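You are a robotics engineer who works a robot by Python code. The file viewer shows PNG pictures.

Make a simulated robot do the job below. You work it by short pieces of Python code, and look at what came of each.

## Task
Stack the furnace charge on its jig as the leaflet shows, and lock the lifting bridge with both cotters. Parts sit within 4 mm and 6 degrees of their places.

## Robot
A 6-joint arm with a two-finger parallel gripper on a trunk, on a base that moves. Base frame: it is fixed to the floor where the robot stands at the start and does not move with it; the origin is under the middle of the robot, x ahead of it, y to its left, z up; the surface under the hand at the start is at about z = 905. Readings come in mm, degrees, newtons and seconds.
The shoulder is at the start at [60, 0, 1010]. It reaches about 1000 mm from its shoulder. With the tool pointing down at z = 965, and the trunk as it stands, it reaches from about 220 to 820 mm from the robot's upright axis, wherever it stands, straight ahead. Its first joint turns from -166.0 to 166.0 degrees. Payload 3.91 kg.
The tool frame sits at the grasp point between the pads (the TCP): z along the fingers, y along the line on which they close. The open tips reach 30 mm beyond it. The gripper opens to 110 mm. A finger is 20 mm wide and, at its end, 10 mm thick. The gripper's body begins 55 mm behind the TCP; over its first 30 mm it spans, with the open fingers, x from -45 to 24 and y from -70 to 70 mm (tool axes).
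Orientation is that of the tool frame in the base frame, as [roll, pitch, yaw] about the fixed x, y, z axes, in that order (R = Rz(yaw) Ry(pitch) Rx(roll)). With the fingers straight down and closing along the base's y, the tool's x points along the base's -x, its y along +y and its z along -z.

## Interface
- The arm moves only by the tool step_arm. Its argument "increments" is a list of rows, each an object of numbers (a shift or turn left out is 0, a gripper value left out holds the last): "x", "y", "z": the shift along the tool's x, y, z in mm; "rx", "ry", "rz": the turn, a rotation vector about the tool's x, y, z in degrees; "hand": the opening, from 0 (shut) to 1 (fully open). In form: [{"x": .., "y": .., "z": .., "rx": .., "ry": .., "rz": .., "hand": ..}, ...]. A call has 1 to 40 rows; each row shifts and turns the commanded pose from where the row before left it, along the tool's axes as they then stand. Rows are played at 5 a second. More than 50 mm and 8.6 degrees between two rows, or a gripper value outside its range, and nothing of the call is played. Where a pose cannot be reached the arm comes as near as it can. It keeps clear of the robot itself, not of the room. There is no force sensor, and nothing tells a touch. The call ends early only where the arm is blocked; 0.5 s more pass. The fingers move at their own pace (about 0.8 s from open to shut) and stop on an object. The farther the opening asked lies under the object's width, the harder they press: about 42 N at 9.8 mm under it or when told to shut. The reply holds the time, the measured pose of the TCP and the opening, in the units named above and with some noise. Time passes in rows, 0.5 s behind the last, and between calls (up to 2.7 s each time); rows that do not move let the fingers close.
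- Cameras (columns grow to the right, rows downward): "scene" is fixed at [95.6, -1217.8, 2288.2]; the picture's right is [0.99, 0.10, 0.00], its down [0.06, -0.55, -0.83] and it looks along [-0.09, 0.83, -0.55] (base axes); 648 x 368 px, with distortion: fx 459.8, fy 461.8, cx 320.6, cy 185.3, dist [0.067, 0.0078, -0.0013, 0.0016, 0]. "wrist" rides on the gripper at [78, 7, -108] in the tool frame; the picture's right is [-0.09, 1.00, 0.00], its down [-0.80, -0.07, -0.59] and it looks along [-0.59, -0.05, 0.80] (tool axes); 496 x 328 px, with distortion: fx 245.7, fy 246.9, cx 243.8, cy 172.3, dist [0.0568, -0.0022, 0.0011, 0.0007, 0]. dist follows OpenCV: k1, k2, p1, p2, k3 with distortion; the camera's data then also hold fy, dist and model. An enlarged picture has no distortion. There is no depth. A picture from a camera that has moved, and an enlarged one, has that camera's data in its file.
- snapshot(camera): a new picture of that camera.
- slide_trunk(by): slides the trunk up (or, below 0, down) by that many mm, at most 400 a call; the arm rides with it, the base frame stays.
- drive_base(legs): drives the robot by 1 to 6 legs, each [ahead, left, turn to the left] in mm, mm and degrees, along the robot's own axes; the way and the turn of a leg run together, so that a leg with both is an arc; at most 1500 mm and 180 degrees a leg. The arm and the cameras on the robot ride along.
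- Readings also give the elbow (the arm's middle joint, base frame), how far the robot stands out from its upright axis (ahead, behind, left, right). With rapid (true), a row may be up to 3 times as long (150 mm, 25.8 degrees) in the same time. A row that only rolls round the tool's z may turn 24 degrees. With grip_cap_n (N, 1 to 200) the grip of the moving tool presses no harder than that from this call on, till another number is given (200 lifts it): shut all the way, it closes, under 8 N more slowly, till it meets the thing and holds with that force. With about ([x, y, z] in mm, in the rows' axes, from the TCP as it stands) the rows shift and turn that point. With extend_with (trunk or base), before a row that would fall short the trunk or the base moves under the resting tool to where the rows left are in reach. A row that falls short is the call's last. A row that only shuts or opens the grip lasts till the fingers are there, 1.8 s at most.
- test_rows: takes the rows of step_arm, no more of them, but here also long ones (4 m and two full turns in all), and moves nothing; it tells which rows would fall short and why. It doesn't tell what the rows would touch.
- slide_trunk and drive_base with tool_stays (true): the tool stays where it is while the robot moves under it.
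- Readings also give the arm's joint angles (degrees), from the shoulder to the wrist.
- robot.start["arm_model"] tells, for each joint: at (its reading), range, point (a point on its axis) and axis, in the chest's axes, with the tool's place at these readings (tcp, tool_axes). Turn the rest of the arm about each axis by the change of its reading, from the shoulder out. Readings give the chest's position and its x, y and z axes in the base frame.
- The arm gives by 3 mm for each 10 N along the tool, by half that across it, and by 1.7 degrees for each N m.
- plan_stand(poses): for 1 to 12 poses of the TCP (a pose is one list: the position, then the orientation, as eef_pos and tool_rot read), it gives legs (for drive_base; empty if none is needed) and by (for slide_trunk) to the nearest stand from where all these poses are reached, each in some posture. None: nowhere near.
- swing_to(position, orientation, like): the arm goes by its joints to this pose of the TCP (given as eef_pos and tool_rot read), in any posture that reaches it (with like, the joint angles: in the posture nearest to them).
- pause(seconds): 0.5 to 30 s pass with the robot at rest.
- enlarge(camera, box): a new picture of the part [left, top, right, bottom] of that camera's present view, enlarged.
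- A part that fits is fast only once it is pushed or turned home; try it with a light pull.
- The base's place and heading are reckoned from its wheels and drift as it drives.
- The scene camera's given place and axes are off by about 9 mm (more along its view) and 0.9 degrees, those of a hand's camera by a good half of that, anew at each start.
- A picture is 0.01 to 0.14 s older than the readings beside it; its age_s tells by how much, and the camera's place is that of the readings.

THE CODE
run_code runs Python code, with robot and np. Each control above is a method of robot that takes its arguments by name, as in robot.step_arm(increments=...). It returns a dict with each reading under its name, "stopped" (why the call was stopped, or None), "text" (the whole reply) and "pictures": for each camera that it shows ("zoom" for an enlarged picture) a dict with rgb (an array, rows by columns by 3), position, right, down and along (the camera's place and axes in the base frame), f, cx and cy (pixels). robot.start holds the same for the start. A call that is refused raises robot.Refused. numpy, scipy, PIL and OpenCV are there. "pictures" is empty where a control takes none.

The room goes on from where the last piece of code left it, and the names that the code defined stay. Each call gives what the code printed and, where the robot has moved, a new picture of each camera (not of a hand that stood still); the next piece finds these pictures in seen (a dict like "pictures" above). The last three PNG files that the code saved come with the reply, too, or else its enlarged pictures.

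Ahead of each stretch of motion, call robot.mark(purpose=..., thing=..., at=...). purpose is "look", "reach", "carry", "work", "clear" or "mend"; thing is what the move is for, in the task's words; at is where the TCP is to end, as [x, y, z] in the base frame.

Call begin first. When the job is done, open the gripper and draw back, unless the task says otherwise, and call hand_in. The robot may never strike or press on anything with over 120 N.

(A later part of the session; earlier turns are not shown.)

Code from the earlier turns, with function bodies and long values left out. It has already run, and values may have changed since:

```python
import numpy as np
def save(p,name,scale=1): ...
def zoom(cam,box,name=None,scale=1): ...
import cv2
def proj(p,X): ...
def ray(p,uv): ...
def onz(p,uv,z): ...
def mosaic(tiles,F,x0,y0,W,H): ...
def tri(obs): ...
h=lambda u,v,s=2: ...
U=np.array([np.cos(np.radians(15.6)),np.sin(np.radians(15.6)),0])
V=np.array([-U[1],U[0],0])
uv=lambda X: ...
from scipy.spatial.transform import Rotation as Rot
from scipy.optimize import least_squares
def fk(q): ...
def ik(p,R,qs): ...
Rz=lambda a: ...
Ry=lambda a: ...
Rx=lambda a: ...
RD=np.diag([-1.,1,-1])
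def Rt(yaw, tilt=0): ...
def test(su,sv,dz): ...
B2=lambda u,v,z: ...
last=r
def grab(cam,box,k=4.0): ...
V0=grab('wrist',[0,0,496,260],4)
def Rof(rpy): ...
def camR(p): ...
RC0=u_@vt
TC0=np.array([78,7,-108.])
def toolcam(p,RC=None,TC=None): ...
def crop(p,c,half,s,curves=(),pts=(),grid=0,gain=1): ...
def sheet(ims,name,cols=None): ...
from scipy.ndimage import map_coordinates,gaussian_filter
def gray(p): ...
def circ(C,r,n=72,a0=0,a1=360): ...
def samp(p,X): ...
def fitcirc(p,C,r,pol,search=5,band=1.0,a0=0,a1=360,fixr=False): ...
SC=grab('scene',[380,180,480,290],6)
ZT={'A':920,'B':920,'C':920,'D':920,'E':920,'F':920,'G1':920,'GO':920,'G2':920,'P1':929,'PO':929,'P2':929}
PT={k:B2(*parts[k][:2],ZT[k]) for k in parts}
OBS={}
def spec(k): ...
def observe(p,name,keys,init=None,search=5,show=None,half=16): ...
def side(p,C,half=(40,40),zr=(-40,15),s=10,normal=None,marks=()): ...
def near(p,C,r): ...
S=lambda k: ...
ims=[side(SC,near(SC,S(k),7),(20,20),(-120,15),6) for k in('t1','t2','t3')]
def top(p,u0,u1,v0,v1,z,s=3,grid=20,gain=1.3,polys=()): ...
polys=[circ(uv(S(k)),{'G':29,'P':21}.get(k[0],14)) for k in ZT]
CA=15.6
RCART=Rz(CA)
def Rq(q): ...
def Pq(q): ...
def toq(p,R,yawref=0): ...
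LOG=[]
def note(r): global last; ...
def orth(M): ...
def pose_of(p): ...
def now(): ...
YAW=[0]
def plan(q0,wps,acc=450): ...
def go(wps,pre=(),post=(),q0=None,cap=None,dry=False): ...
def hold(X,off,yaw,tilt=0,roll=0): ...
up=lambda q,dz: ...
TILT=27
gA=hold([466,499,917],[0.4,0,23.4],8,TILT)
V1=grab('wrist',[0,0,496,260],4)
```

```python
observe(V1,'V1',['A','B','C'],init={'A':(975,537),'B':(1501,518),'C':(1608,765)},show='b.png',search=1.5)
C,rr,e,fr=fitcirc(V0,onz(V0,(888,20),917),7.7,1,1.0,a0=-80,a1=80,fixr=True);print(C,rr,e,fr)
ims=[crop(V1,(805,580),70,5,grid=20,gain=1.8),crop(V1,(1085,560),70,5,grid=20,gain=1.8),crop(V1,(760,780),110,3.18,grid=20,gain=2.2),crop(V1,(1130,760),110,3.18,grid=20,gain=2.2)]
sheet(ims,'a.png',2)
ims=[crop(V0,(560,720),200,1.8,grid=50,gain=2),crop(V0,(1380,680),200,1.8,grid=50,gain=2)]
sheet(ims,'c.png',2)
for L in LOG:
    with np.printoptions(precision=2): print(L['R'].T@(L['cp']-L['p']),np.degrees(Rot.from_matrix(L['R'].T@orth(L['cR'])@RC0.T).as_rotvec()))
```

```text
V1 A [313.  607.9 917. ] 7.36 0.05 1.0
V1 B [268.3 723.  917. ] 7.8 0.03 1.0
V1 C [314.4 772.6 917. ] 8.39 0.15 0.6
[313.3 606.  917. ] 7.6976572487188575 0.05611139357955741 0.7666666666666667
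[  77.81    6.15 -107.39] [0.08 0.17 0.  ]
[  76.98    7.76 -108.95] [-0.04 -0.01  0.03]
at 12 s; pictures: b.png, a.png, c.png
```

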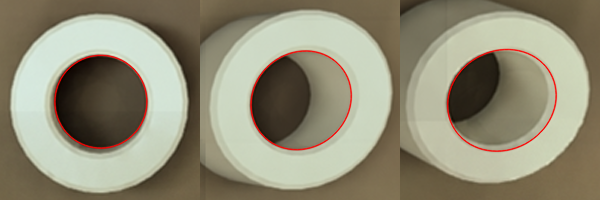

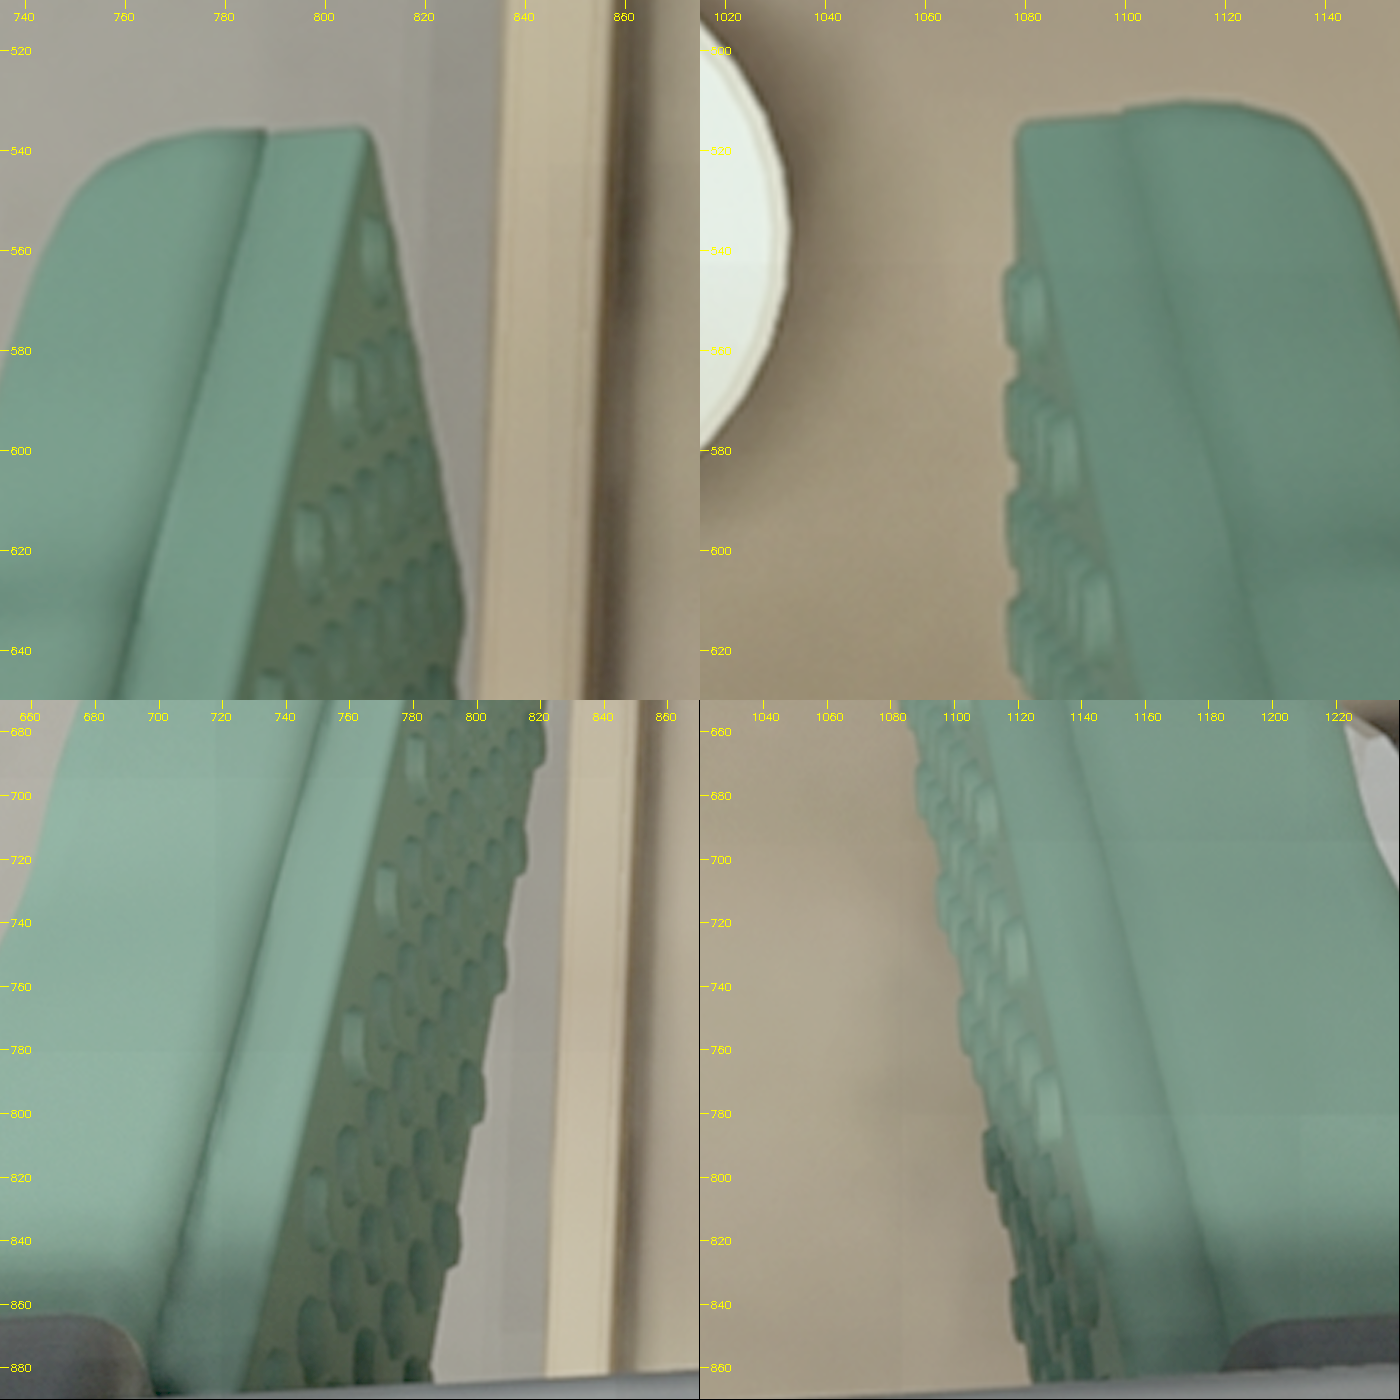

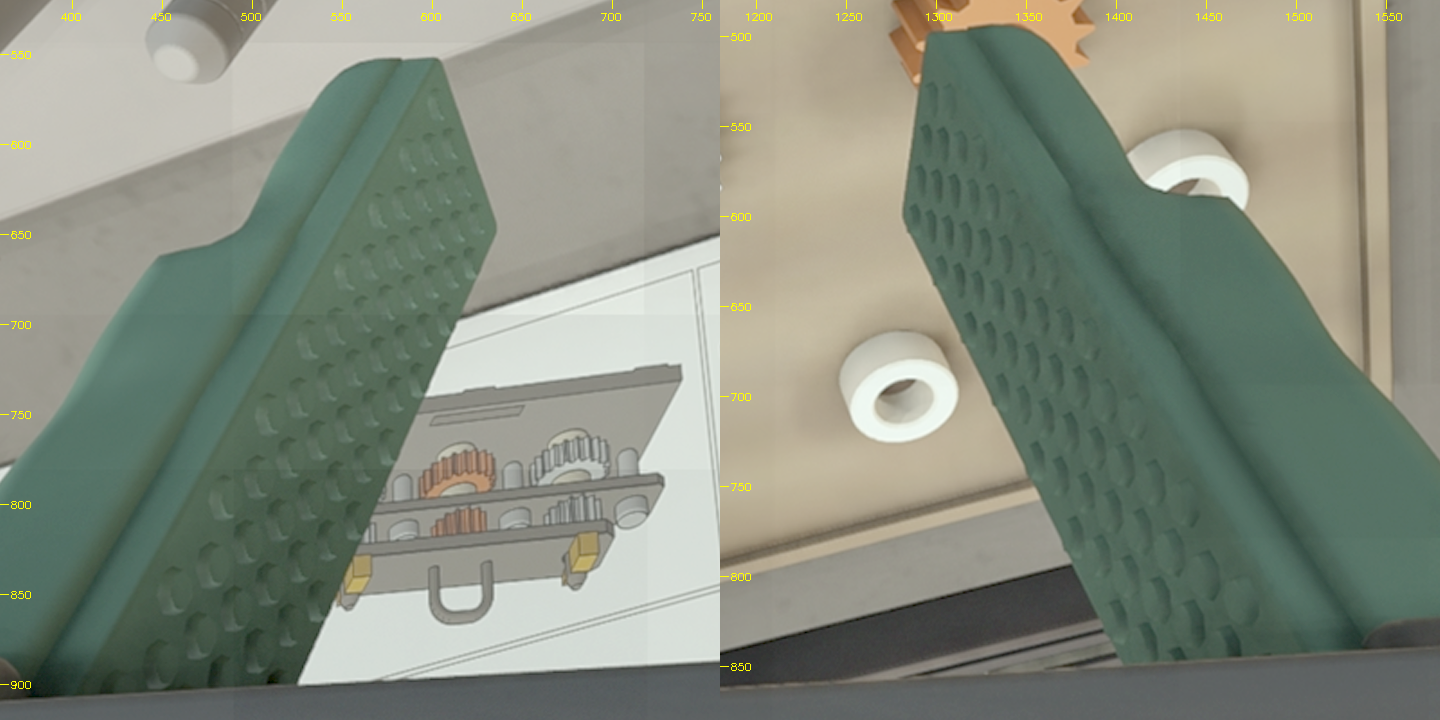

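```python
def lumin(p,mode):
    key='_g'+mode
    if key not in p:
        a=np.asarray(p['rgb'],float)
        g={'l':a.mean(2),'b':a[...,2],'r':a[...,0]}[mode]
        p[key]=gaussian_filter(g,0.7)/60
    return p[key]
def edges(p,Q,N,band,pol,mode='l'):
    """Q pixels, N unit normals; returns edge pixels and strengths"""
    ts=np.linspace(-band,band,int(band*8)+1);S_=Q[:,None,:]+ts[None,:,None]*N[:,None,:]
    pr=map_coordinates(lumin(p,mode),[S_[...,1],S_[...,0]],order=1,mode='nearest');g=np.gradient(pr,axis=1)/(ts[1]-ts[0])
    g=np.abs(g) if pol==0 else pol*g
    g=gaussian_filter(g,(0,2))
    j=np.argmax(g[:,1:-1],1)+1;i=np.arange(len(Q));g0,g1,g2=g[i,j-1],g[i,j],g[i,j+1]
    off=np.clip(0.5*(g0-g2)/np.minimum(g0-2*g1+g2,-1e-9),-1,1)
    return Q+(ts[j]+off*(ts[1]-ts[0]))[:,None]*N,g1
def fitmodel(p,fn,x0,bands=(6,3,2),pol=0,mode='l',prior=None,mask=None,thr=.3):
    """fn(x)-> points (n,3), tangents (n,3) oriented so that 'outside' is on the right seen from above"""
    x=np.array(x0,float)
    for band in bands:
        X,T=fn(x,x);Q=proj(p,X);t=proj(p,X+.01*T)-Q;t/=np.linalg.norm(t,axis=1,keepdims=True);N=np.stack([-t[:,1],t[:,0]],1)
        E,g=edges(p,Q,N,band,pol,mode);ok=(g>thr*np.median(g))&(Q[:,0]>6)&(Q[:,1]>6)&(Q[:,0]<p['rgb'].shape[1]-6)&(Q[:,1]<p['rgb'].shape[0]-6)
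        if mask is not None: ok&=mask(X,Q)
        xr=x.copy()
        def f(y):
            r_=((proj(p,fn(y,xr)[0])-E)*N).sum(1)[ok]
            return r_ if prior is None else np.r_[r_,prior(y)]
        s=least_squares(f,x,loss='cauchy',f_scale=max(.5,band/6));x=s.x
    res=s.fun[:ok.sum()]
    return x,float(np.median(np.abs(res))),float((np.abs(res)<1).sum()/len(Q)),proj(p,fn(x,x)[0])
def cylsil(p,z,r0,h0,ch=0.6):
    def fn(x,xr):
        C=np.array([x[0],x[1],z]);k=x[2]/r0
        a=np.radians(np.arange(0,360,4));D=np.stack([np.cos(a),np.sin(a),0*a],1)
        facing=((p['position']-np.array([xr[0],xr[1],z]))@D.T-xr[2])>0
        X=C+x[2]*D;X[:,2]-=np.where(facing,h0-ch,ch)*k
        return X,np.stack([-D[:,1],D[:,0],0*a],1)
    return fn
def obs_spacer(p,name,k,C0,mask=None,bands=(8,4,2),rfix=None):
    x,e,fr,Q=fitmodel(p,cylsil(p,C0[2],14,12),[C0[0],C0[1],14],bands,pol=-1,mode='b',mask=mask,prior=None if rfix is None else (lambda y:[(y[2]-rfix)*100]))
    C=np.array([x[0],x[1],C0[2]]);q=proj(p,C)
    if name:
        o=OBS.setdefault(name,{'p':p,'uv':{}});o['uv'][k]=q
        if rfix is None: o.setdefault('sz',{})[k]=x[2]/np.linalg.norm(C-p['position'])
    print(name,k,uv(C),'r %.2f e %.2f fr %.2f'%(x[2],e,fr))
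    hp=24*p['f']/((C-p['position'])@p['along'])
    return C,crop(p,q,hp,130/hp,pts=Q[::2])
ims=[]
for k,q in {'A':(975,537),'B':(1501,518),'C':(1608,765)}.items(): ims.append(obs_spacer(V1,'V1',k,onz(V1,q,917))[1])
for k,q in {'A':(888,20),'D':(1473,386),'F':(1282,700)}.items(): ims.append(obs_spacer(V0,'V0',k,onz(V0,q,917),rfix=14 if k=='A' else None)[1])
sheet(ims,'a.png',6)
```

```text
V1 A [465.3 501.1 917. ] r 14.22 e 0.07 fr 1.00
V1 B [452.8 624.2 917. ] r 14.41 e 0.31 fr 0.91
V1 C [510.1 658.8 917. ] r 14.49 e 0.41 fr 0.80
V0 A [465.5 498.2 917. ] r 14.00 e 0.28 fr 0.60
V0 D [655.9 665.  917. ] r 14.39 e 0.33 fr 0.91
V0 F [786.2 569.7 917. ] r 14.44 e 0.33 fr 0.96
at 12 s; pictures: a.png
```

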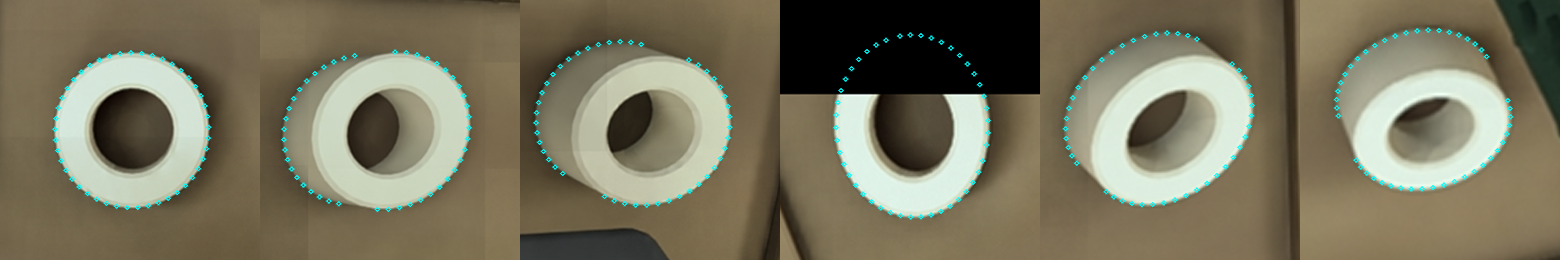

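```python
for p,q in [(V1,(1501,518)),(V1,(1608,765)),(V0,(1473,386)),(V0,(1282,700))]:
    C0=onz(p,q,917)
    fn=lambda x,xr:cylsil(p,917,x[2],x[3])(x,xr)
    x,e,fr,Q=fitmodel(p,fn,[C0[0],C0[1],14,12],(8,4,2),pol=-1,mode='b');print(x.round(2).tolist(),e,fr)
for k in 'ACE':
    C0=S(k);fn=lambda x,xr:cylsil(SC,917,x[2],x[3])(x,xr)
    x,e,fr,Q=fitmodel(SC,fn,[C0[0],C0[1],14,12],(3,2,1.5),pol=-1,mode='b');print(x.round(2).tolist(),e,fr)
```

```text
[268.2, 723.21, 14.21, 13.69] 0.10882966872684527 0.9666666666666667
[314.24, 772.17, 14.17, 13.86] 0.10033053164903827 0.9666666666666667
[453.11, 817.21, 14.13, 13.72] 0.06544887523343672 0.9444444444444444
[604.54, 760.37, 14.08, 13.74] 0.0669815271662025 0.9666666666666667
[316.27, 607.48, 14.04, 14.06] 0.07384789835608485 0.9222222222222223
[317.99, 772.71, 13.94, 14.39] 0.08443692258549448 0.9
[552.53, 822.7, 14.06, 13.96] 0.07405515359313863 1.0
at 12 s; pictures: none, as the robot has not moved
```

```python
_cyl=cylsil
def obs_spacer(p,name,k,C0,mask=None,bands=(8,4,2),rfix=None):
    x,e,fr,Q=fitmodel(p,cylsil(p,C0[2],14,14,0.8),[C0[0],C0[1],14],bands,pol=-1,mode='b',mask=mask,prior=None if rfix is None else (lambda y:[(y[2]-rfix)*100]))
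    C=np.array([x[0],x[1],C0[2]]);q=proj(p,C)
    if name:
        o=OBS.setdefault(name,{'p':p,'uv':{}});o['uv'][k]=q
        if rfix is None and name!='scene': o.setdefault('sz',{})[k]=x[2]/np.linalg.norm(C-p['position'])
    print(name,k,uv(C),'r %.2f e %.2f fr %.2f'%(x[2],e,fr))
    hp=24*p['f']/((C-p['position'])@p['along'])
    return C,crop(p,q,hp,130/hp,pts=Q[::2])
for k,q in {'A':(975,537),'B':(1501,518),'C':(1608,765)}.items(): obs_spacer(V1,'V1',k,onz(V1,q,919))
for k,q in {'A':(888,20),'D':(1473,386),'F':(1282,700)}.items(): obs_spacer(V0,'V0',k,onz(V0,q,919),rfix=14.1 if k=='A' else None)
for k in 'ABCDEF': obs_spacer(SC,'scene',k,onz(SC,OBS['scene']['uv'][k],919),bands=(3,2,1.5))
del OBS['scene']['uv']['t1']
# finger corners: (view, opening, side, x sign, pixel); lines: pixel on the long edge
FC=[(V0,110,-1,1,(604,551.3)),(V0,110,1,1,(1295,497)),(V0,110,-1,-1,(636.5,646)),(V0,110,1,-1,(1281,600)),(V1,42,-1,1,(809.3,535)),(V1,42,1,1,(1077.8,514.5)),(V1,42,-1,-1,(828.3,633))]
FL=[(V0,110,-1,-1,(526,900)),(V1,42,-1,1,(729,885)),(V1,42,1,1,(1154,858)),(V1,42,-1,1,(784,640)),(V1,42,1,1,(1103,625))]
HT={k:{'G':16,'P':22}.get(k[0],14) for k in ZT}
CAL=dict(dr=np.zeros(3),dt=np.zeros(3),sr=np.zeros(3),st=np.zeros(3))
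rv=lambda d:Rot.from_rotvec(np.radians(d)).as_matrix()
def fix(p,cal=None,pert=None):
    cal=cal or CAL;q=dict(p);R=orth(camR(p))
    if p.get('cam','scene')=='wrist':
        Rtool=R@RC0.T;pos=p['position']+Rtool@cal['dt'];R=Rtool@rv(cal['dr'])@RC0
    else: pos=p['position']+cal['st'];R=rv(cal['sr'])@R
    if pert is not None: pos=pos+pert[:3];R=rv(pert[3:])@R
    q.update(position=pos,right=R[:,0],down=R[:,1],along=R[:,2]);return q
TR={}
def bundle(verbose=True,sp=.3,sa=.05):
    keys=sorted({k for o in OBS.values() for k in o['uv']});views=[n for n in OBS if OBS[n]['p'].get('cam')=='wrist']
    def un(x):
        cal=dict(dr=x[:3],dt=x[3:6],sr=x[6:9],st=x[9:12]);P=dict(zip(keys,x[16:16+3*len(keys)].reshape(-1,3)))
        return cal,x[12:16],P,dict(zip(views,x[16+3*len(keys):].reshape(-1,6)))
    def f(x,parts=False):
        cal,(w,e,z0,rs),P,pe=un(x);out={}
        out['prior']=np.r_[cal['dr']/.5,cal['dt']/4,cal['sr']/.9,cal['st']/12,(w-9.3)/.5,(e-.5)/.5,(rs-14)/.03]
        for n,o in OBS.items():
            c=fix(o['p'],cal,pe.get(n));ks=list(o['uv'])
            out[n]=((proj(c,[P[k] for k in ks])-np.array([o['uv'][k] for k in ks]))/(.3 if n.startswith('scene') else .6)).ravel()
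            if o.get('sz'): out[n+'sz']=np.array([(rs/s-np.linalg.norm(P[k]-c['position']))/(0.004*rs/s) for k,s in o['sz'].items()])
        out['pert']=np.concatenate([np.r_[pe[n][:3]/sp,pe[n][3:]/sa] for n in views])
        out['flat']=np.array([(P[k][2]-z0-HT[k])/.3 for k in keys if k in HT])
        fr=[]
        for p,op,s,sx,q in FC:
            c=toolcam(p,rv(cal['dr'])@RC0,TC0+cal['dt']);fr+=list((proj(c,[sx*w,s*(op/2+e),29.7])-q)/1.5)
        for p,op,s,sx,q in FL:
            c=toolcam(p,rv(cal['dr'])@RC0,TC0+cal['dt']);a,b=proj(c,[[sx*w,s*(op/2+e),29.7],[sx*w,s*(op/2+e),-20]]);d=(b-a)/np.linalg.norm(b-a);fr.append((d[0]*(q[1]-a[1])-d[1]*(q[0]-a[0]))/2)
        out['fing']=np.array(fr)
        return out if parts else np.concatenate(list(out.values()))
    x0=np.r_[CAL['dr'],CAL['dt'],CAL['sr'],CAL['st'],9.3,.5,905,14,np.concatenate([PT[k] for k in keys]),np.zeros(6*len(views))]
    s=least_squares(f,x0,loss='soft_l1',x_scale='jac')
    cal,ex,P,pe=un(s.x);CAL.update(cal);PT.update({k:v.copy() for k,v in P.items()});TR['z0']=ex[2];TR['pe']=pe
    sd=np.sqrt(np.diag(np.linalg.inv(s.jac.T@s.jac)))
    with np.printoptions(precision=2):
        print('cal',cal,'w,e,z0,rs',ex,'\nsd',sd[:16])
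        if verbose:
            for n,v in f(s.x,True).items(): print(n,v.round(1))
            for i,k in enumerate(keys): print(k,uv(P[k]),sd[16+3*i:19+3*i])
bundle()
```

```text
V1 A [465.3 501.1 919. ] r 14.11 e 0.07 fr 1.00
V1 B [452.8 623.6 919. ] r 14.09 e 0.12 fr 0.97
V1 C [509.9 658.  919. ] r 14.08 e 0.10 fr 0.97
V0 A [465.3 498.4 919. ] r 14.10 e 0.10 fr 0.60
V0 D [655.2 664.6 919. ] r 14.06 e 0.06 fr 0.94
V0 F [785.1 569.6 919. ] r 14.03 e 0.07 fr 0.97
scene A [467.  497.6 919. ] r 14.15 e 0.09 fr 0.91
scene B [455.4 621.9 919. ] r 14.20 e 0.12 fr 0.83
scene C [512.9 655.9 919. ] r 14.19 e 0.13 fr 0.89
scene D [659.  662.2 919. ] r 14.16 e 0.06 fr 1.00
scene E [752.  641.3 919. ] r 14.14 e 0.09 fr 1.00
scene F [789.4 563.8 919. ] r 14.13 e 0.10 fr 1.00
cal {'dr': array([-0.03, -0.44,  0.02]), 'dt': array([ 7.24,  0.63, -2.07]), 'sr': array([ 0.03, -0.48,  0.33]), 'st': array([ -3.64,  29.66, -18.77])} w,e,z0,rs [  9.6    0.59 911.41  14.  ] 
sd [0.1  0.16 0.13 0.6  0.35 0.54 0.12 0.1  0.13 5.24 5.86 5.22 0.11 0.16 1.09 0.03]
prior [-0.1 -0.9  0.   1.8  0.2 -0.5  0.  -0.5  0.4 -0.3  2.5 -1.6  0.6  0.2 -0. ]
scene [ 0.1  0.1 -0.1  0.1  0.5 -0.3 -0.1  0.2  0.   0.   0.  -0.1 -0.1  0.  -0.  -0.1 -0.2 -0.1  0.1  0.1 -0.   0.   0.   0.  -0.4  0.1  0.2 -0.1]
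V0 [ 0.   0.  -0.   0.  -0.1  0.3  0.  -0.1  0.1  0.1 -0.1  0.   0.  -0.   0.1  0.4 -0.1 -0.3  0.3 -0.3]
V0sz [0.6 0.5]
V1 [-0.2  0.1  0.   0.1 -0.  -0.3]
V1sz [-0.4 -0.1 -0.5]
pert [ 0.1  0.5  0.5  0.8 -0.4 -0.1 -0.1 -0.5 -0.5 -0.5  0.1  0.2]
flat [ 0.3  0.1 -0.   0.  -0.  -0.2  0.  -0.2 -0.1  0.1 -0.   0. ]
fing [-0.4  0.2 -0.1 -0.  -0.2  0.5 -0.  -0.4  0.1  0.2  0.  -0.3  0.2 -0.2 -0.1 -0.   0.1  0.6 -0.2]
A [461.36 501.05 925.49] [0.46 0.44 1.09]
B [449.06 622.84 925.45] [0.53 0.59 1.09]
C [505.88 657.4  925.4 ] [0.58 0.72 1.11]
D [650.1  665.82 925.41] [0.84 0.84 1.11]
E [742.46 646.88 925.41] [1.08 1.2  1.13]
F [780.06 571.51 925.35] [1.13 0.95 1.13]
G1 [512.84 573.77 927.41] [0.55 0.53 1.11]
G2 [685.4  514.46 927.34] [0.88 0.75 1.13]
GO [595.2  575.16 927.38] [0.67 0.62 1.11]
P1 [585.57 660.68 933.43] [0.71 0.74 1.11]
P2 [801.79 634.65 933.41] [1.23 1.31 1.13]
PO [678.9  607.83 933.41] [0.91 1.03 1.13]
t1 [ 1378.28 -1508.48 -1454.81] [8.21e+07 9.72e+07 1.56e+08]
t2 [538.57 243.29 990.59] [0.8  1.05 1.16]
t3 [ 539.01  158.52 1024.82] [0.94 1.35 1.17]
at 12 s; pictures: none, as the robot has not moved
```

```python
PT['t1']=B2(538,328,1025);T1V0=OBS['V0']['uv'].pop('t1')
OFFS=[1.3,0,21.6]
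gA=hold(uv(PT['A']),OFFS,8,TILT);print(gA)
robot.mark(purpose='reach',thing='first spacer',at=list(Pq(gA)))
r=go([(up(gA,22),120,0,None)])
V2=grab('wrist',[0,0,496,260],4)
c=fix(V2);ims=[]
for k in 'AB':
    q=proj(c,PT[k]);print(q)
    C,im=obs_spacer(V2,'V2',k,onz(V2,q,PT[k][2]-4));ims.append(im)
sheet(ims,'b.png');save(V2,'a.png',.7)
bundle()
```

```text
[472.2 502.6 944.1   8.   27.    0. ]
t 13.0 at [469.78 502.08 966.02   8.01  27.15  -0.14] err [-2.43 -0.5  -0.13  0.01  0.15 -0.14] grip 41.8 j [-30.  43.   0.  92.  10.  71.  16.]
[954.7 597.7]
V2 A [463.9 500.3 921.5] r 13.93 e 0.11 fr 1.00
[1653.5  573.6]
V2 B [451.6 621.5 921.4] r 13.94 e 0.12 fr 0.96
cal {'dr': array([ 0.01, -0.32,  0.02]), 'dt': array([ 7.02,  0.72, -2.35]), 'sr': array([ 0.01, -0.43,  0.37]), 'st': array([ -1.67,  31.32, -18.98])} w,e,z0,rs [  9.59   0.6  911.67  14.  ] 
sd [0.1  0.16 0.12 0.6  0.34 0.56 0.12 0.1  0.13 5.18 5.32 5.16 0.11 0.17 0.95 0.03]
prior [ 0.  -0.6  0.   1.8  0.2 -0.6  0.  -0.5  0.4 -0.1  2.6 -1.6  0.6  0.2 -0.2]
scene [-0.   0.3 -0.2  0.   0.5 -0.2  0.   0.2 -0.  -0.  -0.2 -0.1 -0.   0.   0.1 -0.1 -0.3 -0.1  0.3 -0.  -0.   0.  -0.  -0.  -0.4  0.1  0.3 -0.1]
V0 [ 0.   0.  -0.1 -0.  -0.1  0.4 -0.  -0.2  0.1  0.  -0.   0.3  0.1  0.4 -0.1 -0.3  0.1 -0.2]
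V0sz [0.9 0.9]
V1 [-0.5 -0.2  0.2 -0.   0.  -0.3]
V1sz [-0.4 -0.  -0.3]
V2 [ 0.3  0.3 -0.2  0.1]
V2sz [-0.1 -0.3]
pert [-0.1 -0.   0.6  0.2 -0.3 -0.1 -1.2 -1.6 -0.1 -0.8  0.7  0.3  2.2  1.6 -0.4  0.3 -0.6 -0.1]
flat [ 0.5  0.3 -0.  -0.   0.  -0.3  0.  -0.3 -0.1  0.   0.   0. ]
fing [-0.1  0.1 -0.1  0.  -0.   0.5  0.  -0.3  0.2  0.1  0.1 -0.3  0.3 -0.2 -0.3 -0.4  0.1  0.6 -0.2]
A [460.62 500.67 925.81] [0.55 0.46 0.93]
B [448.31 622.43 925.75] [0.6  0.59 0.94]
C [505.06 656.9  925.65] [0.65 0.69 0.97]
D [649.07 665.27 925.66] [0.88 0.79 0.98]
E [741.25 646.29 925.67] [1.09 1.15 0.99]
F [778.82 571.05 925.56] [1.14 0.9  1.  ]
G1 [512.09 573.41 927.67] [0.62 0.53 0.97]
G2 [684.4  514.11 927.58] [0.91 0.71 0.99]
GO [594.33 574.77 927.63] [0.73 0.6  0.97]
P1 [584.7  660.2  933.67] [0.76 0.7  0.98]
P2 [800.48 634.03 933.67] [1.22 1.25 0.99]
PO [677.84 607.32 933.67] [0.94 0.99 0.99]
t2 [537.95 243.08 990.97] [0.83 0.96 1.07]
t3 [ 538.45  158.36 1025.23] [0.96 1.23 1.1 ]
at 13 s; pictures: scene, wrist, b.png, a.png
```

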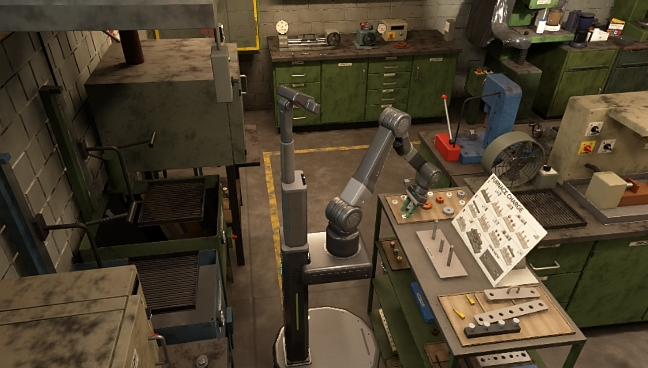

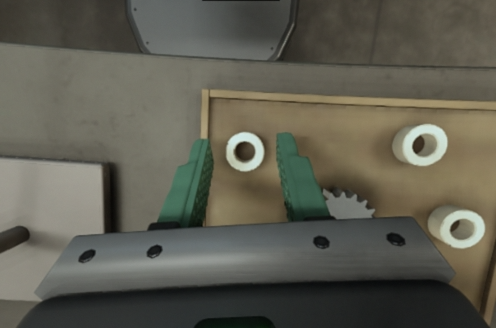

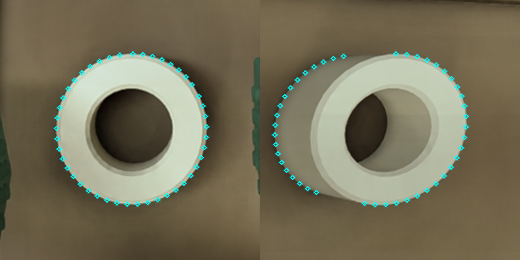

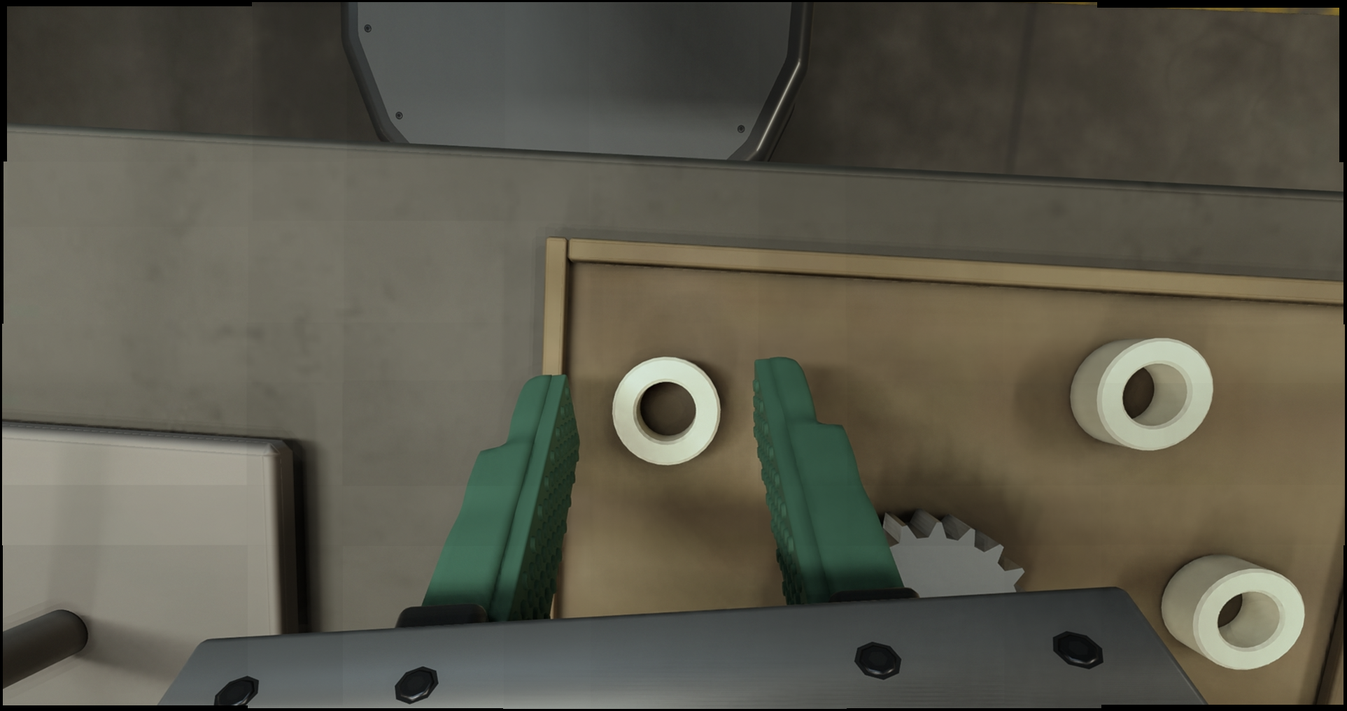

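```python
with np.printoptions(precision=2):
    for L in LOG:
        R=orth(L['cR'])@RC0.T
        print(toq(L['p'],L['R']),toq(L['cp']-R@TC0,R))
    def tcam(p): return toolcam(p,rv(CAL['dr'])@RC0,TC0+CAL['dt'])
    def intool(name,k,r=14):
        o=OBS[name];c=tcam(o['p']);return c['position']+ray(c,o['uv'][k])*r/o['sz'][k]
    print(intool('V1','A'),intool('V2','A'))
    for n in ('V1','V2'):
        print(RCART.T@Rq([0,0,0,8,27,0])@(intool(n,'A')-OFFS))
    print(TR['pe'])
    c=fix(V2);print([uv(onz(c,np.array(q)/.7,917)) for q in [(568,240),(565,370),(546,238),(1340,303)]])
```

```text
[ 527.73  496.78 1182.6   -15.7     0.      0.1 ] [ 527.33  495.85 1181.76  -15.7     0.17    0.02]
[ 476.91  499.55 1023.9     8.     27.     -0.2 ] [ 478.14  500.54 1024.28    7.97   26.99   -0.17]
[472.08 501.21 966.2    8.1   27.1   -0.2 ] [469.78 502.08 966.02   8.01  27.15  -0.14]
[-29.75   3.32  94.98] [-9.22 -0.23 40.34]
[ -6.06   2.5  -79.47]
[  0.89  -0.1  -21.47]
{'V0': array([-0.04, -0.  ,  0.18,  0.01, -0.02, -0.01]), 'V1': array([-0.36, -0.49, -0.04, -0.04,  0.03,  0.01]), 'V2': array([ 0.67,  0.47, -0.12,  0.02, -0.03, -0.  ])}
[array([417.32, 471.64, 917.  ]), array([450.99, 472.12, 917.  ]), array([417.14, 465.83, 917.  ]), array([421.67, 668.61, 917.  ])]
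at 13 s; pictures: none, as the robot has not moved
```

```python
def meas(L=None):
    L=L or LOG[-1];R=orth(L['cR'])@RC0.T
    return .5*(toq(L['cp']-R@TC0,R,YAW[0])+toq(L['p'],L['R'],YAW[0]))
def setpose(p,q):
    R=Rq(q);C=R@RC0;p.update(position=Pq(q)+R@TC0,right=C[:,0],down=C[:,1],along=C[:,2],q=np.array(q));return p
for p,L in zip((V0,V1,V2),LOG): setpose(p,meas(L))
EST=[meas()]
def now(): return EST[0].copy()
def go(wps,pre=(),post=(),cap=None,dry=False,K=None):
    rows,qs=plan(now(),wps)
    rows=list(pre)+rows+list(post)
    t=robot.test_rows(increments=rows[:40])['text']
    if dry or 'every row is in reach' not in t:
        print(len(rows),'rows:',t)
        if not dry: raise RuntimeError('not in reach')
        return qs
    kw={} if cap is None else {'grip_cap_n':cap}
    while rows:
        r=robot.step_arm(increments=rows[:40],**kw);rows=rows[40:]
        if r['stopped']: print('STOPPED',r['stopped'],r['text']);break
    YAW[0]=qs[-1][3];note(r);inn=meas()-qs[-1]
    if K is None: K=.3 if np.linalg.norm((qs[-1]-qs[0])[:3])<130 else .6
    if r['stopped']: K=1
    EST[0]=qs[-1]+K*inn;LOG[-1]['aim']=qs[-1]
    with np.printoptions(precision=2): print('t',r['clock'],'aim',qs[-1],'read-aim',inn,'grip',r['grip_width'],'j',np.array(r['joint angles']).round(0))
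    if r['stopped']: raise RuntimeError('stopped')
    return r
def look(box=(0,0,496,260),k=4): return setpose(grab('wrist',box,k),now())
def t2c(q,x): return np.asarray(q[:3])+RCART.T@Rq(q)@np.asarray(x,float)
bundle(False,.5,.06)
gA=hold(t2c(now(),intool('V2','A')),OFFS,8,TILT);print(gA-now())
robot.mark(purpose='reach',thing='first spacer',at=list(Pq(gA)))
r=go([(gA,60,0,36)],post=[{'hand':0}],cap=25)
G=look((180,90,320,220),6)
c=tcam(G);print(proj(c,OFFS))
save(G,'a.png')
```

```text
cal {'dr': array([ 0.05, -0.4 , -0.01]), 'dt': array([ 7.27,  0.77, -2.35]), 'sr': array([-0.02, -0.5 ,  0.39]), 'st': array([ -2.74,  27.32, -15.03])} w,e,z0,rs [  9.61   0.64 911.65  14.  ] 
sd [0.1  0.16 0.12 0.59 0.34 0.57 0.12 0.1  0.13 5.22 5.54 5.3  0.11 0.17 1.01 0.03]
[  0.8  -0.2 -21.3  -0.1  -0.1   0.2]
t 14.9 aim [471.76 501.4  944.8    8.    27.     0.  ] read-aim [ 0.43  0.41 -0.14 -0.18 -0.34  0.3 ] grip 26.5 j [-29.  45.   0.  92.  11.  68.  15.]
[382.  378.4]
at 15 s; pictures: scene, wrist, a.png
```

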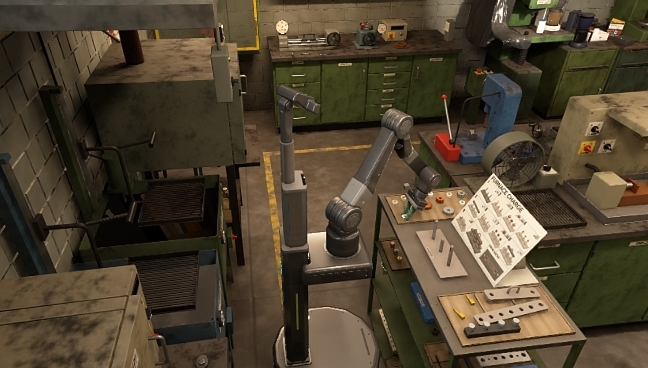

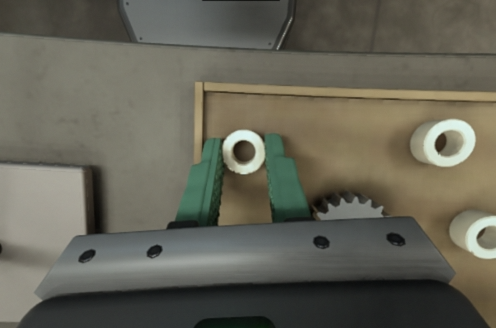

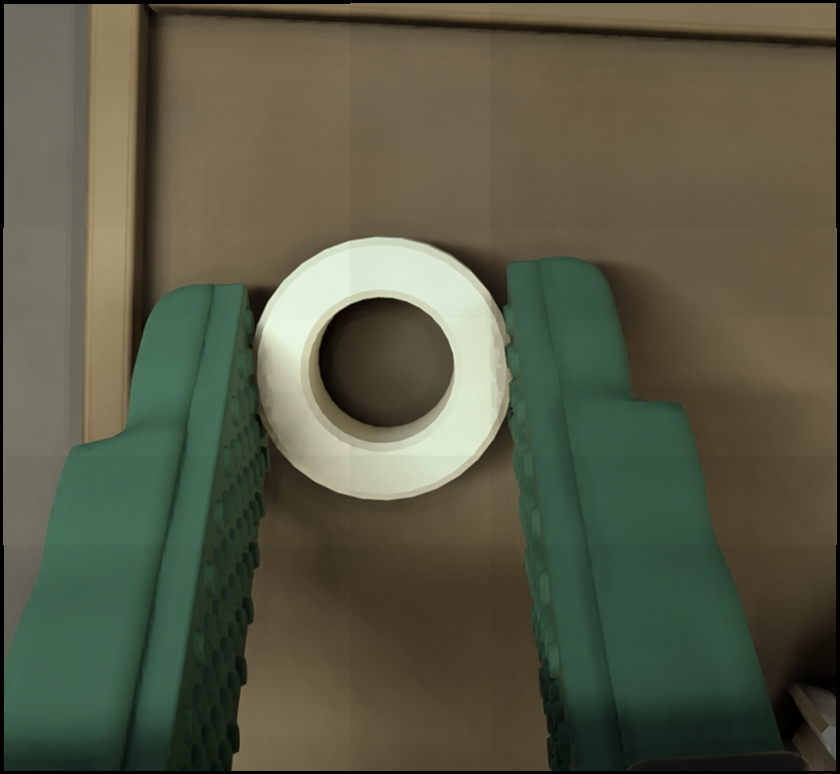

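```python
def held_ring(p,off,r=14,hh=14):
    """top centre of the held spacer in tool axes"""
    c=fix(p);q=p['q'];C0=RCART@t2c(q,off);yv=Rq(q)[:,1]
    mask=lambda X,Q:np.abs((X-C0)@yv)<r*.88
    x,e,fr,Q=fitmodel(c,cylsil(c,C0[2],r,hh,0.8),[C0[0],C0[1],r],(20,8,3),pol=-1,mode='b',mask=mask)
    C=c['position']+(np.array([x[0],x[1],C0[2]])-c['position'])*r/x[2]
    o=Rq(q).T@(C-Pq(q))
    with np.printoptions(precision=2): print('held',o,'e %.2f fr %.2f'%(e,fr))
    return o,Q
off,_=held_ring(G,OFFS)
POST={1:np.array([537.8,328,1025.2]),2:uv(PT['t2']),3:uv(PT['t3'])};print(POST)
hov=hold(POST[1]+[0,0,14+9],off,0,TILT)
q=now()
robot.mark(purpose='carry',thing='first spacer',at=list(Pq(up(hov,-118))))
mid=hov.copy();mid[:3]=hov[:3]+[-22,55,8]
r=go([(up(q,75),200,60,None),(mid,200,50,None),(hov,120,0,None)])
V3=look()
G=look((180,90,320,220),6)
off2,Q=held_ring(G,off)
save(V3,'a.png',.7);save(G,'b.png')
```

```text
held [ 1.9  -0.1  22.12] e 0.21 fr 0.66
{1: array([ 537.8,  328. , 1025.2]), 2: array([538.6, 242.4, 991.2]), 3: array([ 539.1,  157.5, 1025.7])}
t 17.4 aim [ 549.53  328.1  1067.05    0.     27.      0.  ] read-aim [-1.07  0.28  1.41  0.23  0.09  0.15] grip 26.5 j [-6. 38.  0. 81.  3. 89.  5.]
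held [ 0.04 -0.46 25.69] e 0.23 fr 0.52
at 17 s; pictures: scene, wrist, a.png, b.png
```

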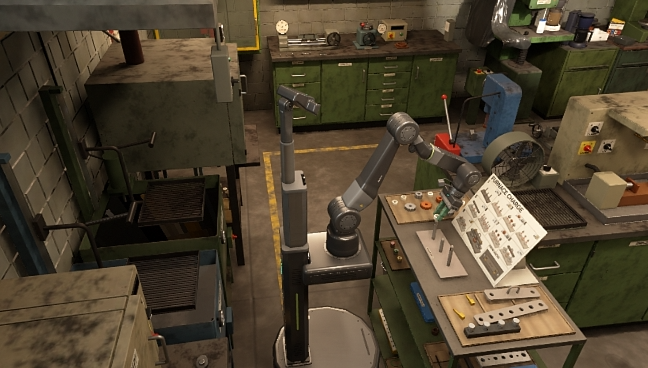

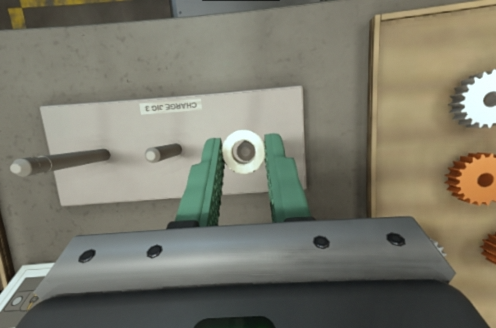

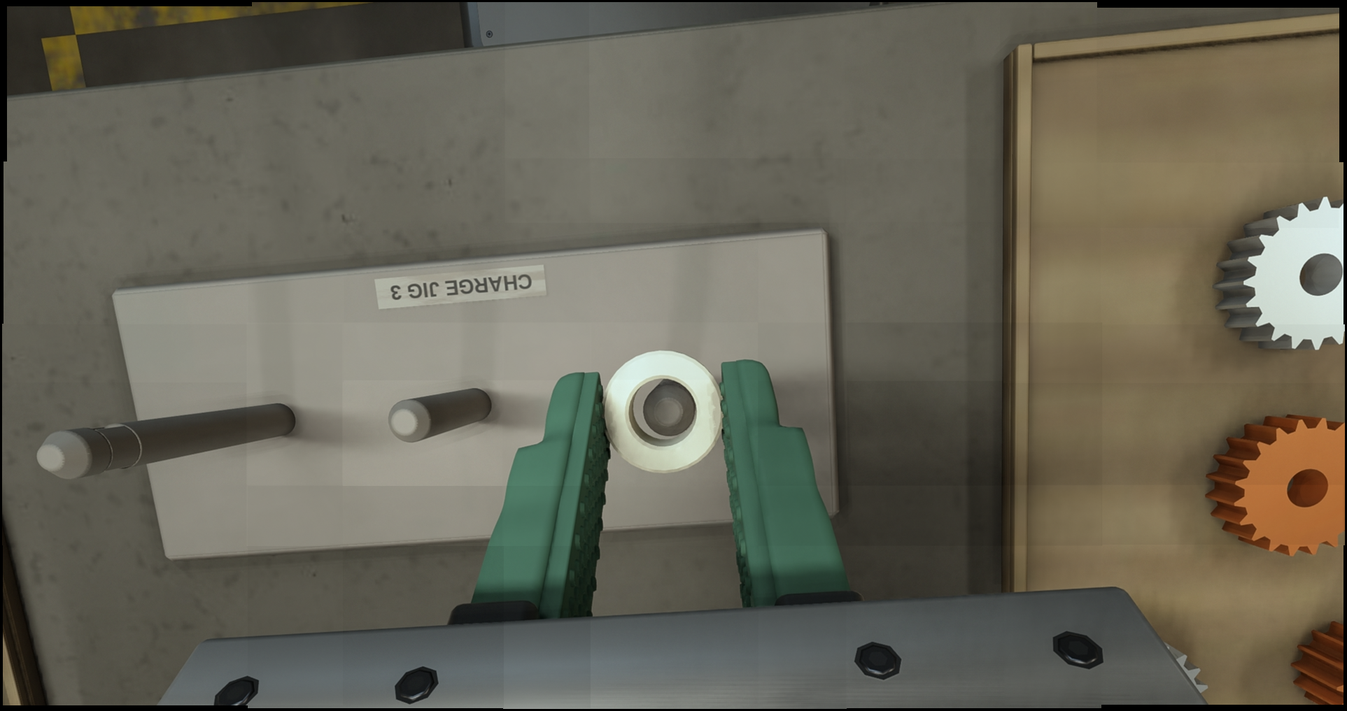

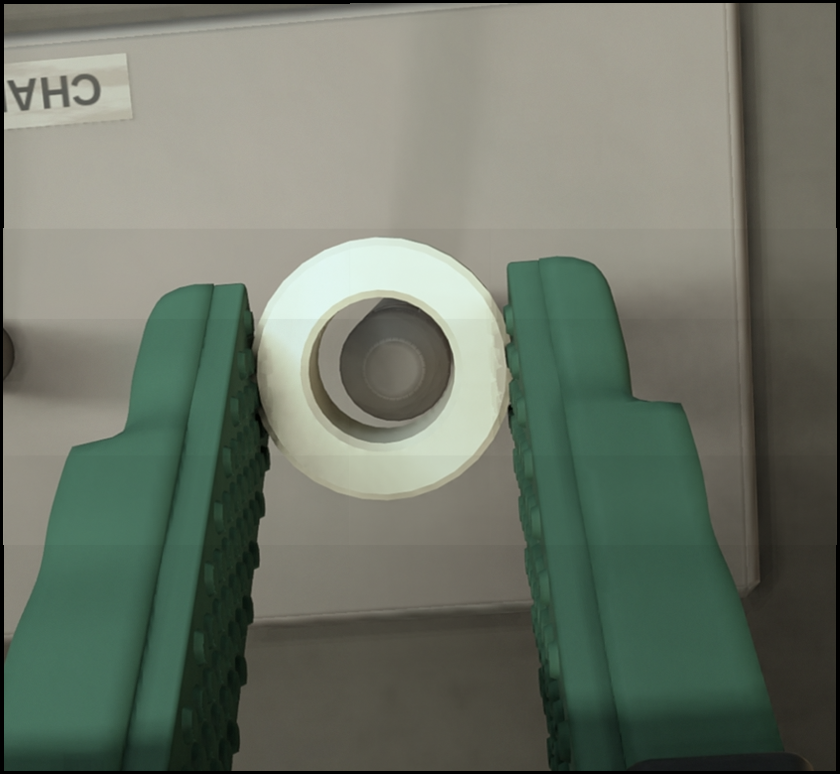

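```python
def circfn(z,a0=0,a1=360):
    a=np.radians(np.arange(a0,a1,4));D=np.stack([np.cos(a),np.sin(a),0*a],1);T=np.stack([-D[:,1],D[:,0],0*a],1)
    return lambda x,xr:(np.array([x[0],x[1],z])+x[2]*D,T)
def obs_circ(p,name,k,q,z,r,pol,bands=(6,3,2),a0=0,a1=360,rfix=False,mode='l',mask=None,half=None):
    c=fix(p);C0=onz(c,q,z)
    x,e,fr,Q=fitmodel(c,circfn(z,a0,a1),[C0[0],C0[1],r],bands,pol=pol,mode=mode,mask=mask,prior=(lambda y:[(y[2]-r)*100]) if rfix else None)
    C=np.array([x[0],x[1],z]);q=proj(c,C)
    if name: OBS.setdefault(name,{'p':p,'uv':{}})['uv'][k]=q
    with np.printoptions(precision=2): print(name,k,uv(C),'r %.2f e %.2f fr %.2f'%(x[2],e,fr))
    hp=(half or max(12,r*1.6))*p['f']/((C-p['position'])@p['along'])
    return C,crop(p,q,hp,130/hp,pts=Q[::3],gain=1.3)
ims=[]
ims.append(obs_circ(G,None,'t1',(394,368),1025.5,3.7,-1)[1])
ims.append(obs_circ(G,None,'collar',(396,364),1020,7,1,a0=-130,a1=30)[1])
ims.append(obs_circ(V3,'V3','t1',np.array([668,411])/.7,1025.5,3.7,-1)[1])
ims.append(obs_circ(V3,'V3','t2',np.array([403,421])/.7,991,3.7,-1)[1])
ims.append(obs_circ(V3,'V3','t3',np.array([50,457])/.7,1025.5,3.7,-1)[1])
ims.append(obs_circ(V3,'V3','G1',np.array([1321,274])/.7,927.6,7.5,1)[1])
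ims.append(obs_circ(V3,'V3','GO',np.array([1308,488])/.7,927.6,7.5,1)[1])
# feet of the posts: the half of the foot circle that faces the camera
def foot(p,name,k,X):
    c=fix(p);d=c['position']-X;a=np.degrees(np.arctan2(d[1],d[0]))
    return obs_circ(p,name,k,proj(c,X),X[2],7,1,bands=(10,5,2),a0=a-80,a1=a+80,rfix=True)[1]
for i in (1,2,3): PT['f%d'%i]=B2(*POST[i][:2],918)
for p,n,ks in ((V3,'V3',(2,3)),(V1,'V1',(1,)),(V0,'V0',(1,2,3)),(SC,'scene',(1,2,3))):
    for i in ks: ims.append(foot(p,n,'f%d'%i,PT['f%d'%i]))
ims.append(obs_circ(V0,'V0','t1',T1V0,1025.5,3.7,-1,bands=(2,))[1])
sheet(ims,'a.png',6)
bundle(True,.5,.06)
```

```text
None t1 [ 539.09  328.59 1025.5 ] r 3.79 e 0.12 fr 1.00
None collar [ 539.16  328.57 1020.  ] r 6.99 e 0.10 fr 1.00
V3 t1 [ 539.05  328.55 1025.5 ] r 3.81 e 0.15 fr 1.00
V3 t2 [539.3 243.3 991. ] r 4.16 e 0.11 fr 0.98
V3 t3 [ 539.3   158.41 1025.5 ] r 3.80 e 0.40 fr 0.83
V3 G1 [513.87 573.68 927.6 ] r 7.71 e 0.06 fr 1.00
V3 GO [596.25 575.27 927.6 ] r 7.74 e 0.04 fr 1.00
V3 f2 [539.6  243.12 918.  ] r 7.00 e 0.05 fr 1.00
V3 f3 [539.73 157.71 918.  ] r 7.00 e 0.04 fr 1.00
V1 f1 [538.67 326.62 918.  ] r 7.00 e 0.05 fr 1.00
V0 f1 [538.89 327.61 918.  ] r 7.00 e 0.04 fr 1.00
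V0 f2 [539.18 242.36 918.  ] r 7.00 e 0.03 fr 1.00
V0 f3 [539.39 157.2  918.  ] r 7.00 e 0.04 fr 1.00
scene f1 [539.1  329.03 918.  ] r 7.00 e 0.05 fr 1.00
scene f2 [539.34 243.7  918.  ] r 7.00 e 0.07 fr 1.00
scene f3 [539.57 158.6  918.  ] r 7.00 e 0.06 fr 1.00
V0 t1 [ 538.38  328.22 1025.5 ] r 3.48 e 0.15 fr 1.00
cal {'dr': array([ 0.03, -0.3 , -0.1 ]), 'dt': array([ 6.99,  0.56, -2.37]), 'sr': array([-0.05, -0.54,  0.42]), 'st': array([ -2.45,  30.16, -15.64])} w,e,z0,rs [  9.6    0.59 911.69  13.99] 
sd [0.08 0.12 0.1  0.51 0.26 0.56 0.12 0.09 0.11 4.74 4.76 4.95 0.11 0.16 0.94 0.03]
prior [ 0.1 -0.6 -0.2  1.7  0.1 -0.6 -0.1 -0.6  0.5 -0.2  2.5 -1.3  0.6  0.2 -0.2]
scene [ 0.3  0.4 -0.3  0.1  0.1 -0.1 -0.1 -0.  -0.   0.  -0.1  0.1  0.1  0.   0.1 -0.2 -0.2  0.1  0.2 -0.2 -0.   0.  -0.   0.  -0.   0.  -0.1 -0.1  0.
 -0.   0.  -0.   0.   0. ]
V0 [-0.1  0.  -0.  -0.   0.1  0.3 -0.1 -0.2  0.   0.1  0.1  0.2  0.3  0.2 -0.7 -1.2 -0.1 -0.3 -0.2  0.1  0.2  0.   0.1  0.2  0.4  0.4]
V0sz [0.4 0.3]
V1 [-0.3  0.2  0.2  0.  -0.  -0.   0.1  0. ]
V1sz [-0.2  0.1 -0.2]
V2 [ 0.3 -0.1 -0.2  0.1]
V2sz [ 0.1 -0.2]
V3 [-0.1 -0.3 -0.1 -0.2  0.1  0.8  0.1 -0.  -0.  -0.1 -0.2 -0.1  0.  -0.2]
pert [-0.1 -0.3  0.6 -0.1 -0.4 -0.5  0.8  0.1 -0.2  0.2 -0.2  0.1  0.   1.5 -0.7  0.2 -0.  -0.1 -0.5 -0.9  0.3 -0.3  0.7  1.1]
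flat [ 0.4  0.2  0.  -0.1  0.  -0.1 -0.2 -0.  -0.1 -0.1  0.   0. ]
fing [-0.1 -0.4 -0.   0.5 -0.1  0.1 -0.1  0.2  0.3 -0.1  0.2 -0.1  0.3 -0.3 -0.6 -0.4  0.1  0.6 -0.2]
A [461.08 500.69 925.8 ] [0.4  0.42 0.93]
B [448.45 622.33 925.76] [0.49 0.56 0.95]
C [505.14 656.92 925.69] [0.54 0.67 0.97]
D [649.63 665.91 925.65] [0.73 0.75 0.98]
E [742.05 647.08 925.69] [0.93 1.1  0.99]
F [779.8  571.81 925.66] [0.94 0.79 0.99]
G1 [512.52 573.62 927.63] [0.48 0.51 0.95]
G2 [685.23 514.6  927.68] [0.72 0.62 0.97]
GO [594.91 575.17 927.66] [0.55 0.56 0.97]
P1 [585.12 660.7  933.65] [0.63 0.69 0.98]
P2 [801.46 635.04 933.69] [1.05 1.19 0.99]
PO [678.54 607.97 933.69] [0.78 0.95 0.99]
f1 [538.47 328.22 919.48] [0.52 0.59 1.01]
f2 [538.9  243.31 919.3 ] [0.61 0.72 1.07]
f3 [539.21 158.41 919.29] [0.72 0.91 1.1 ]
t1 [ 538.46  328.2  1025.73] [0.48 0.5  0.92]
t2 [538.81 243.19 991.38] [0.58 0.7  1.  ]
t3 [ 539.21  158.47 1025.72] [0.71 0.95 1.  ]
at 17 s; pictures: a.png
```

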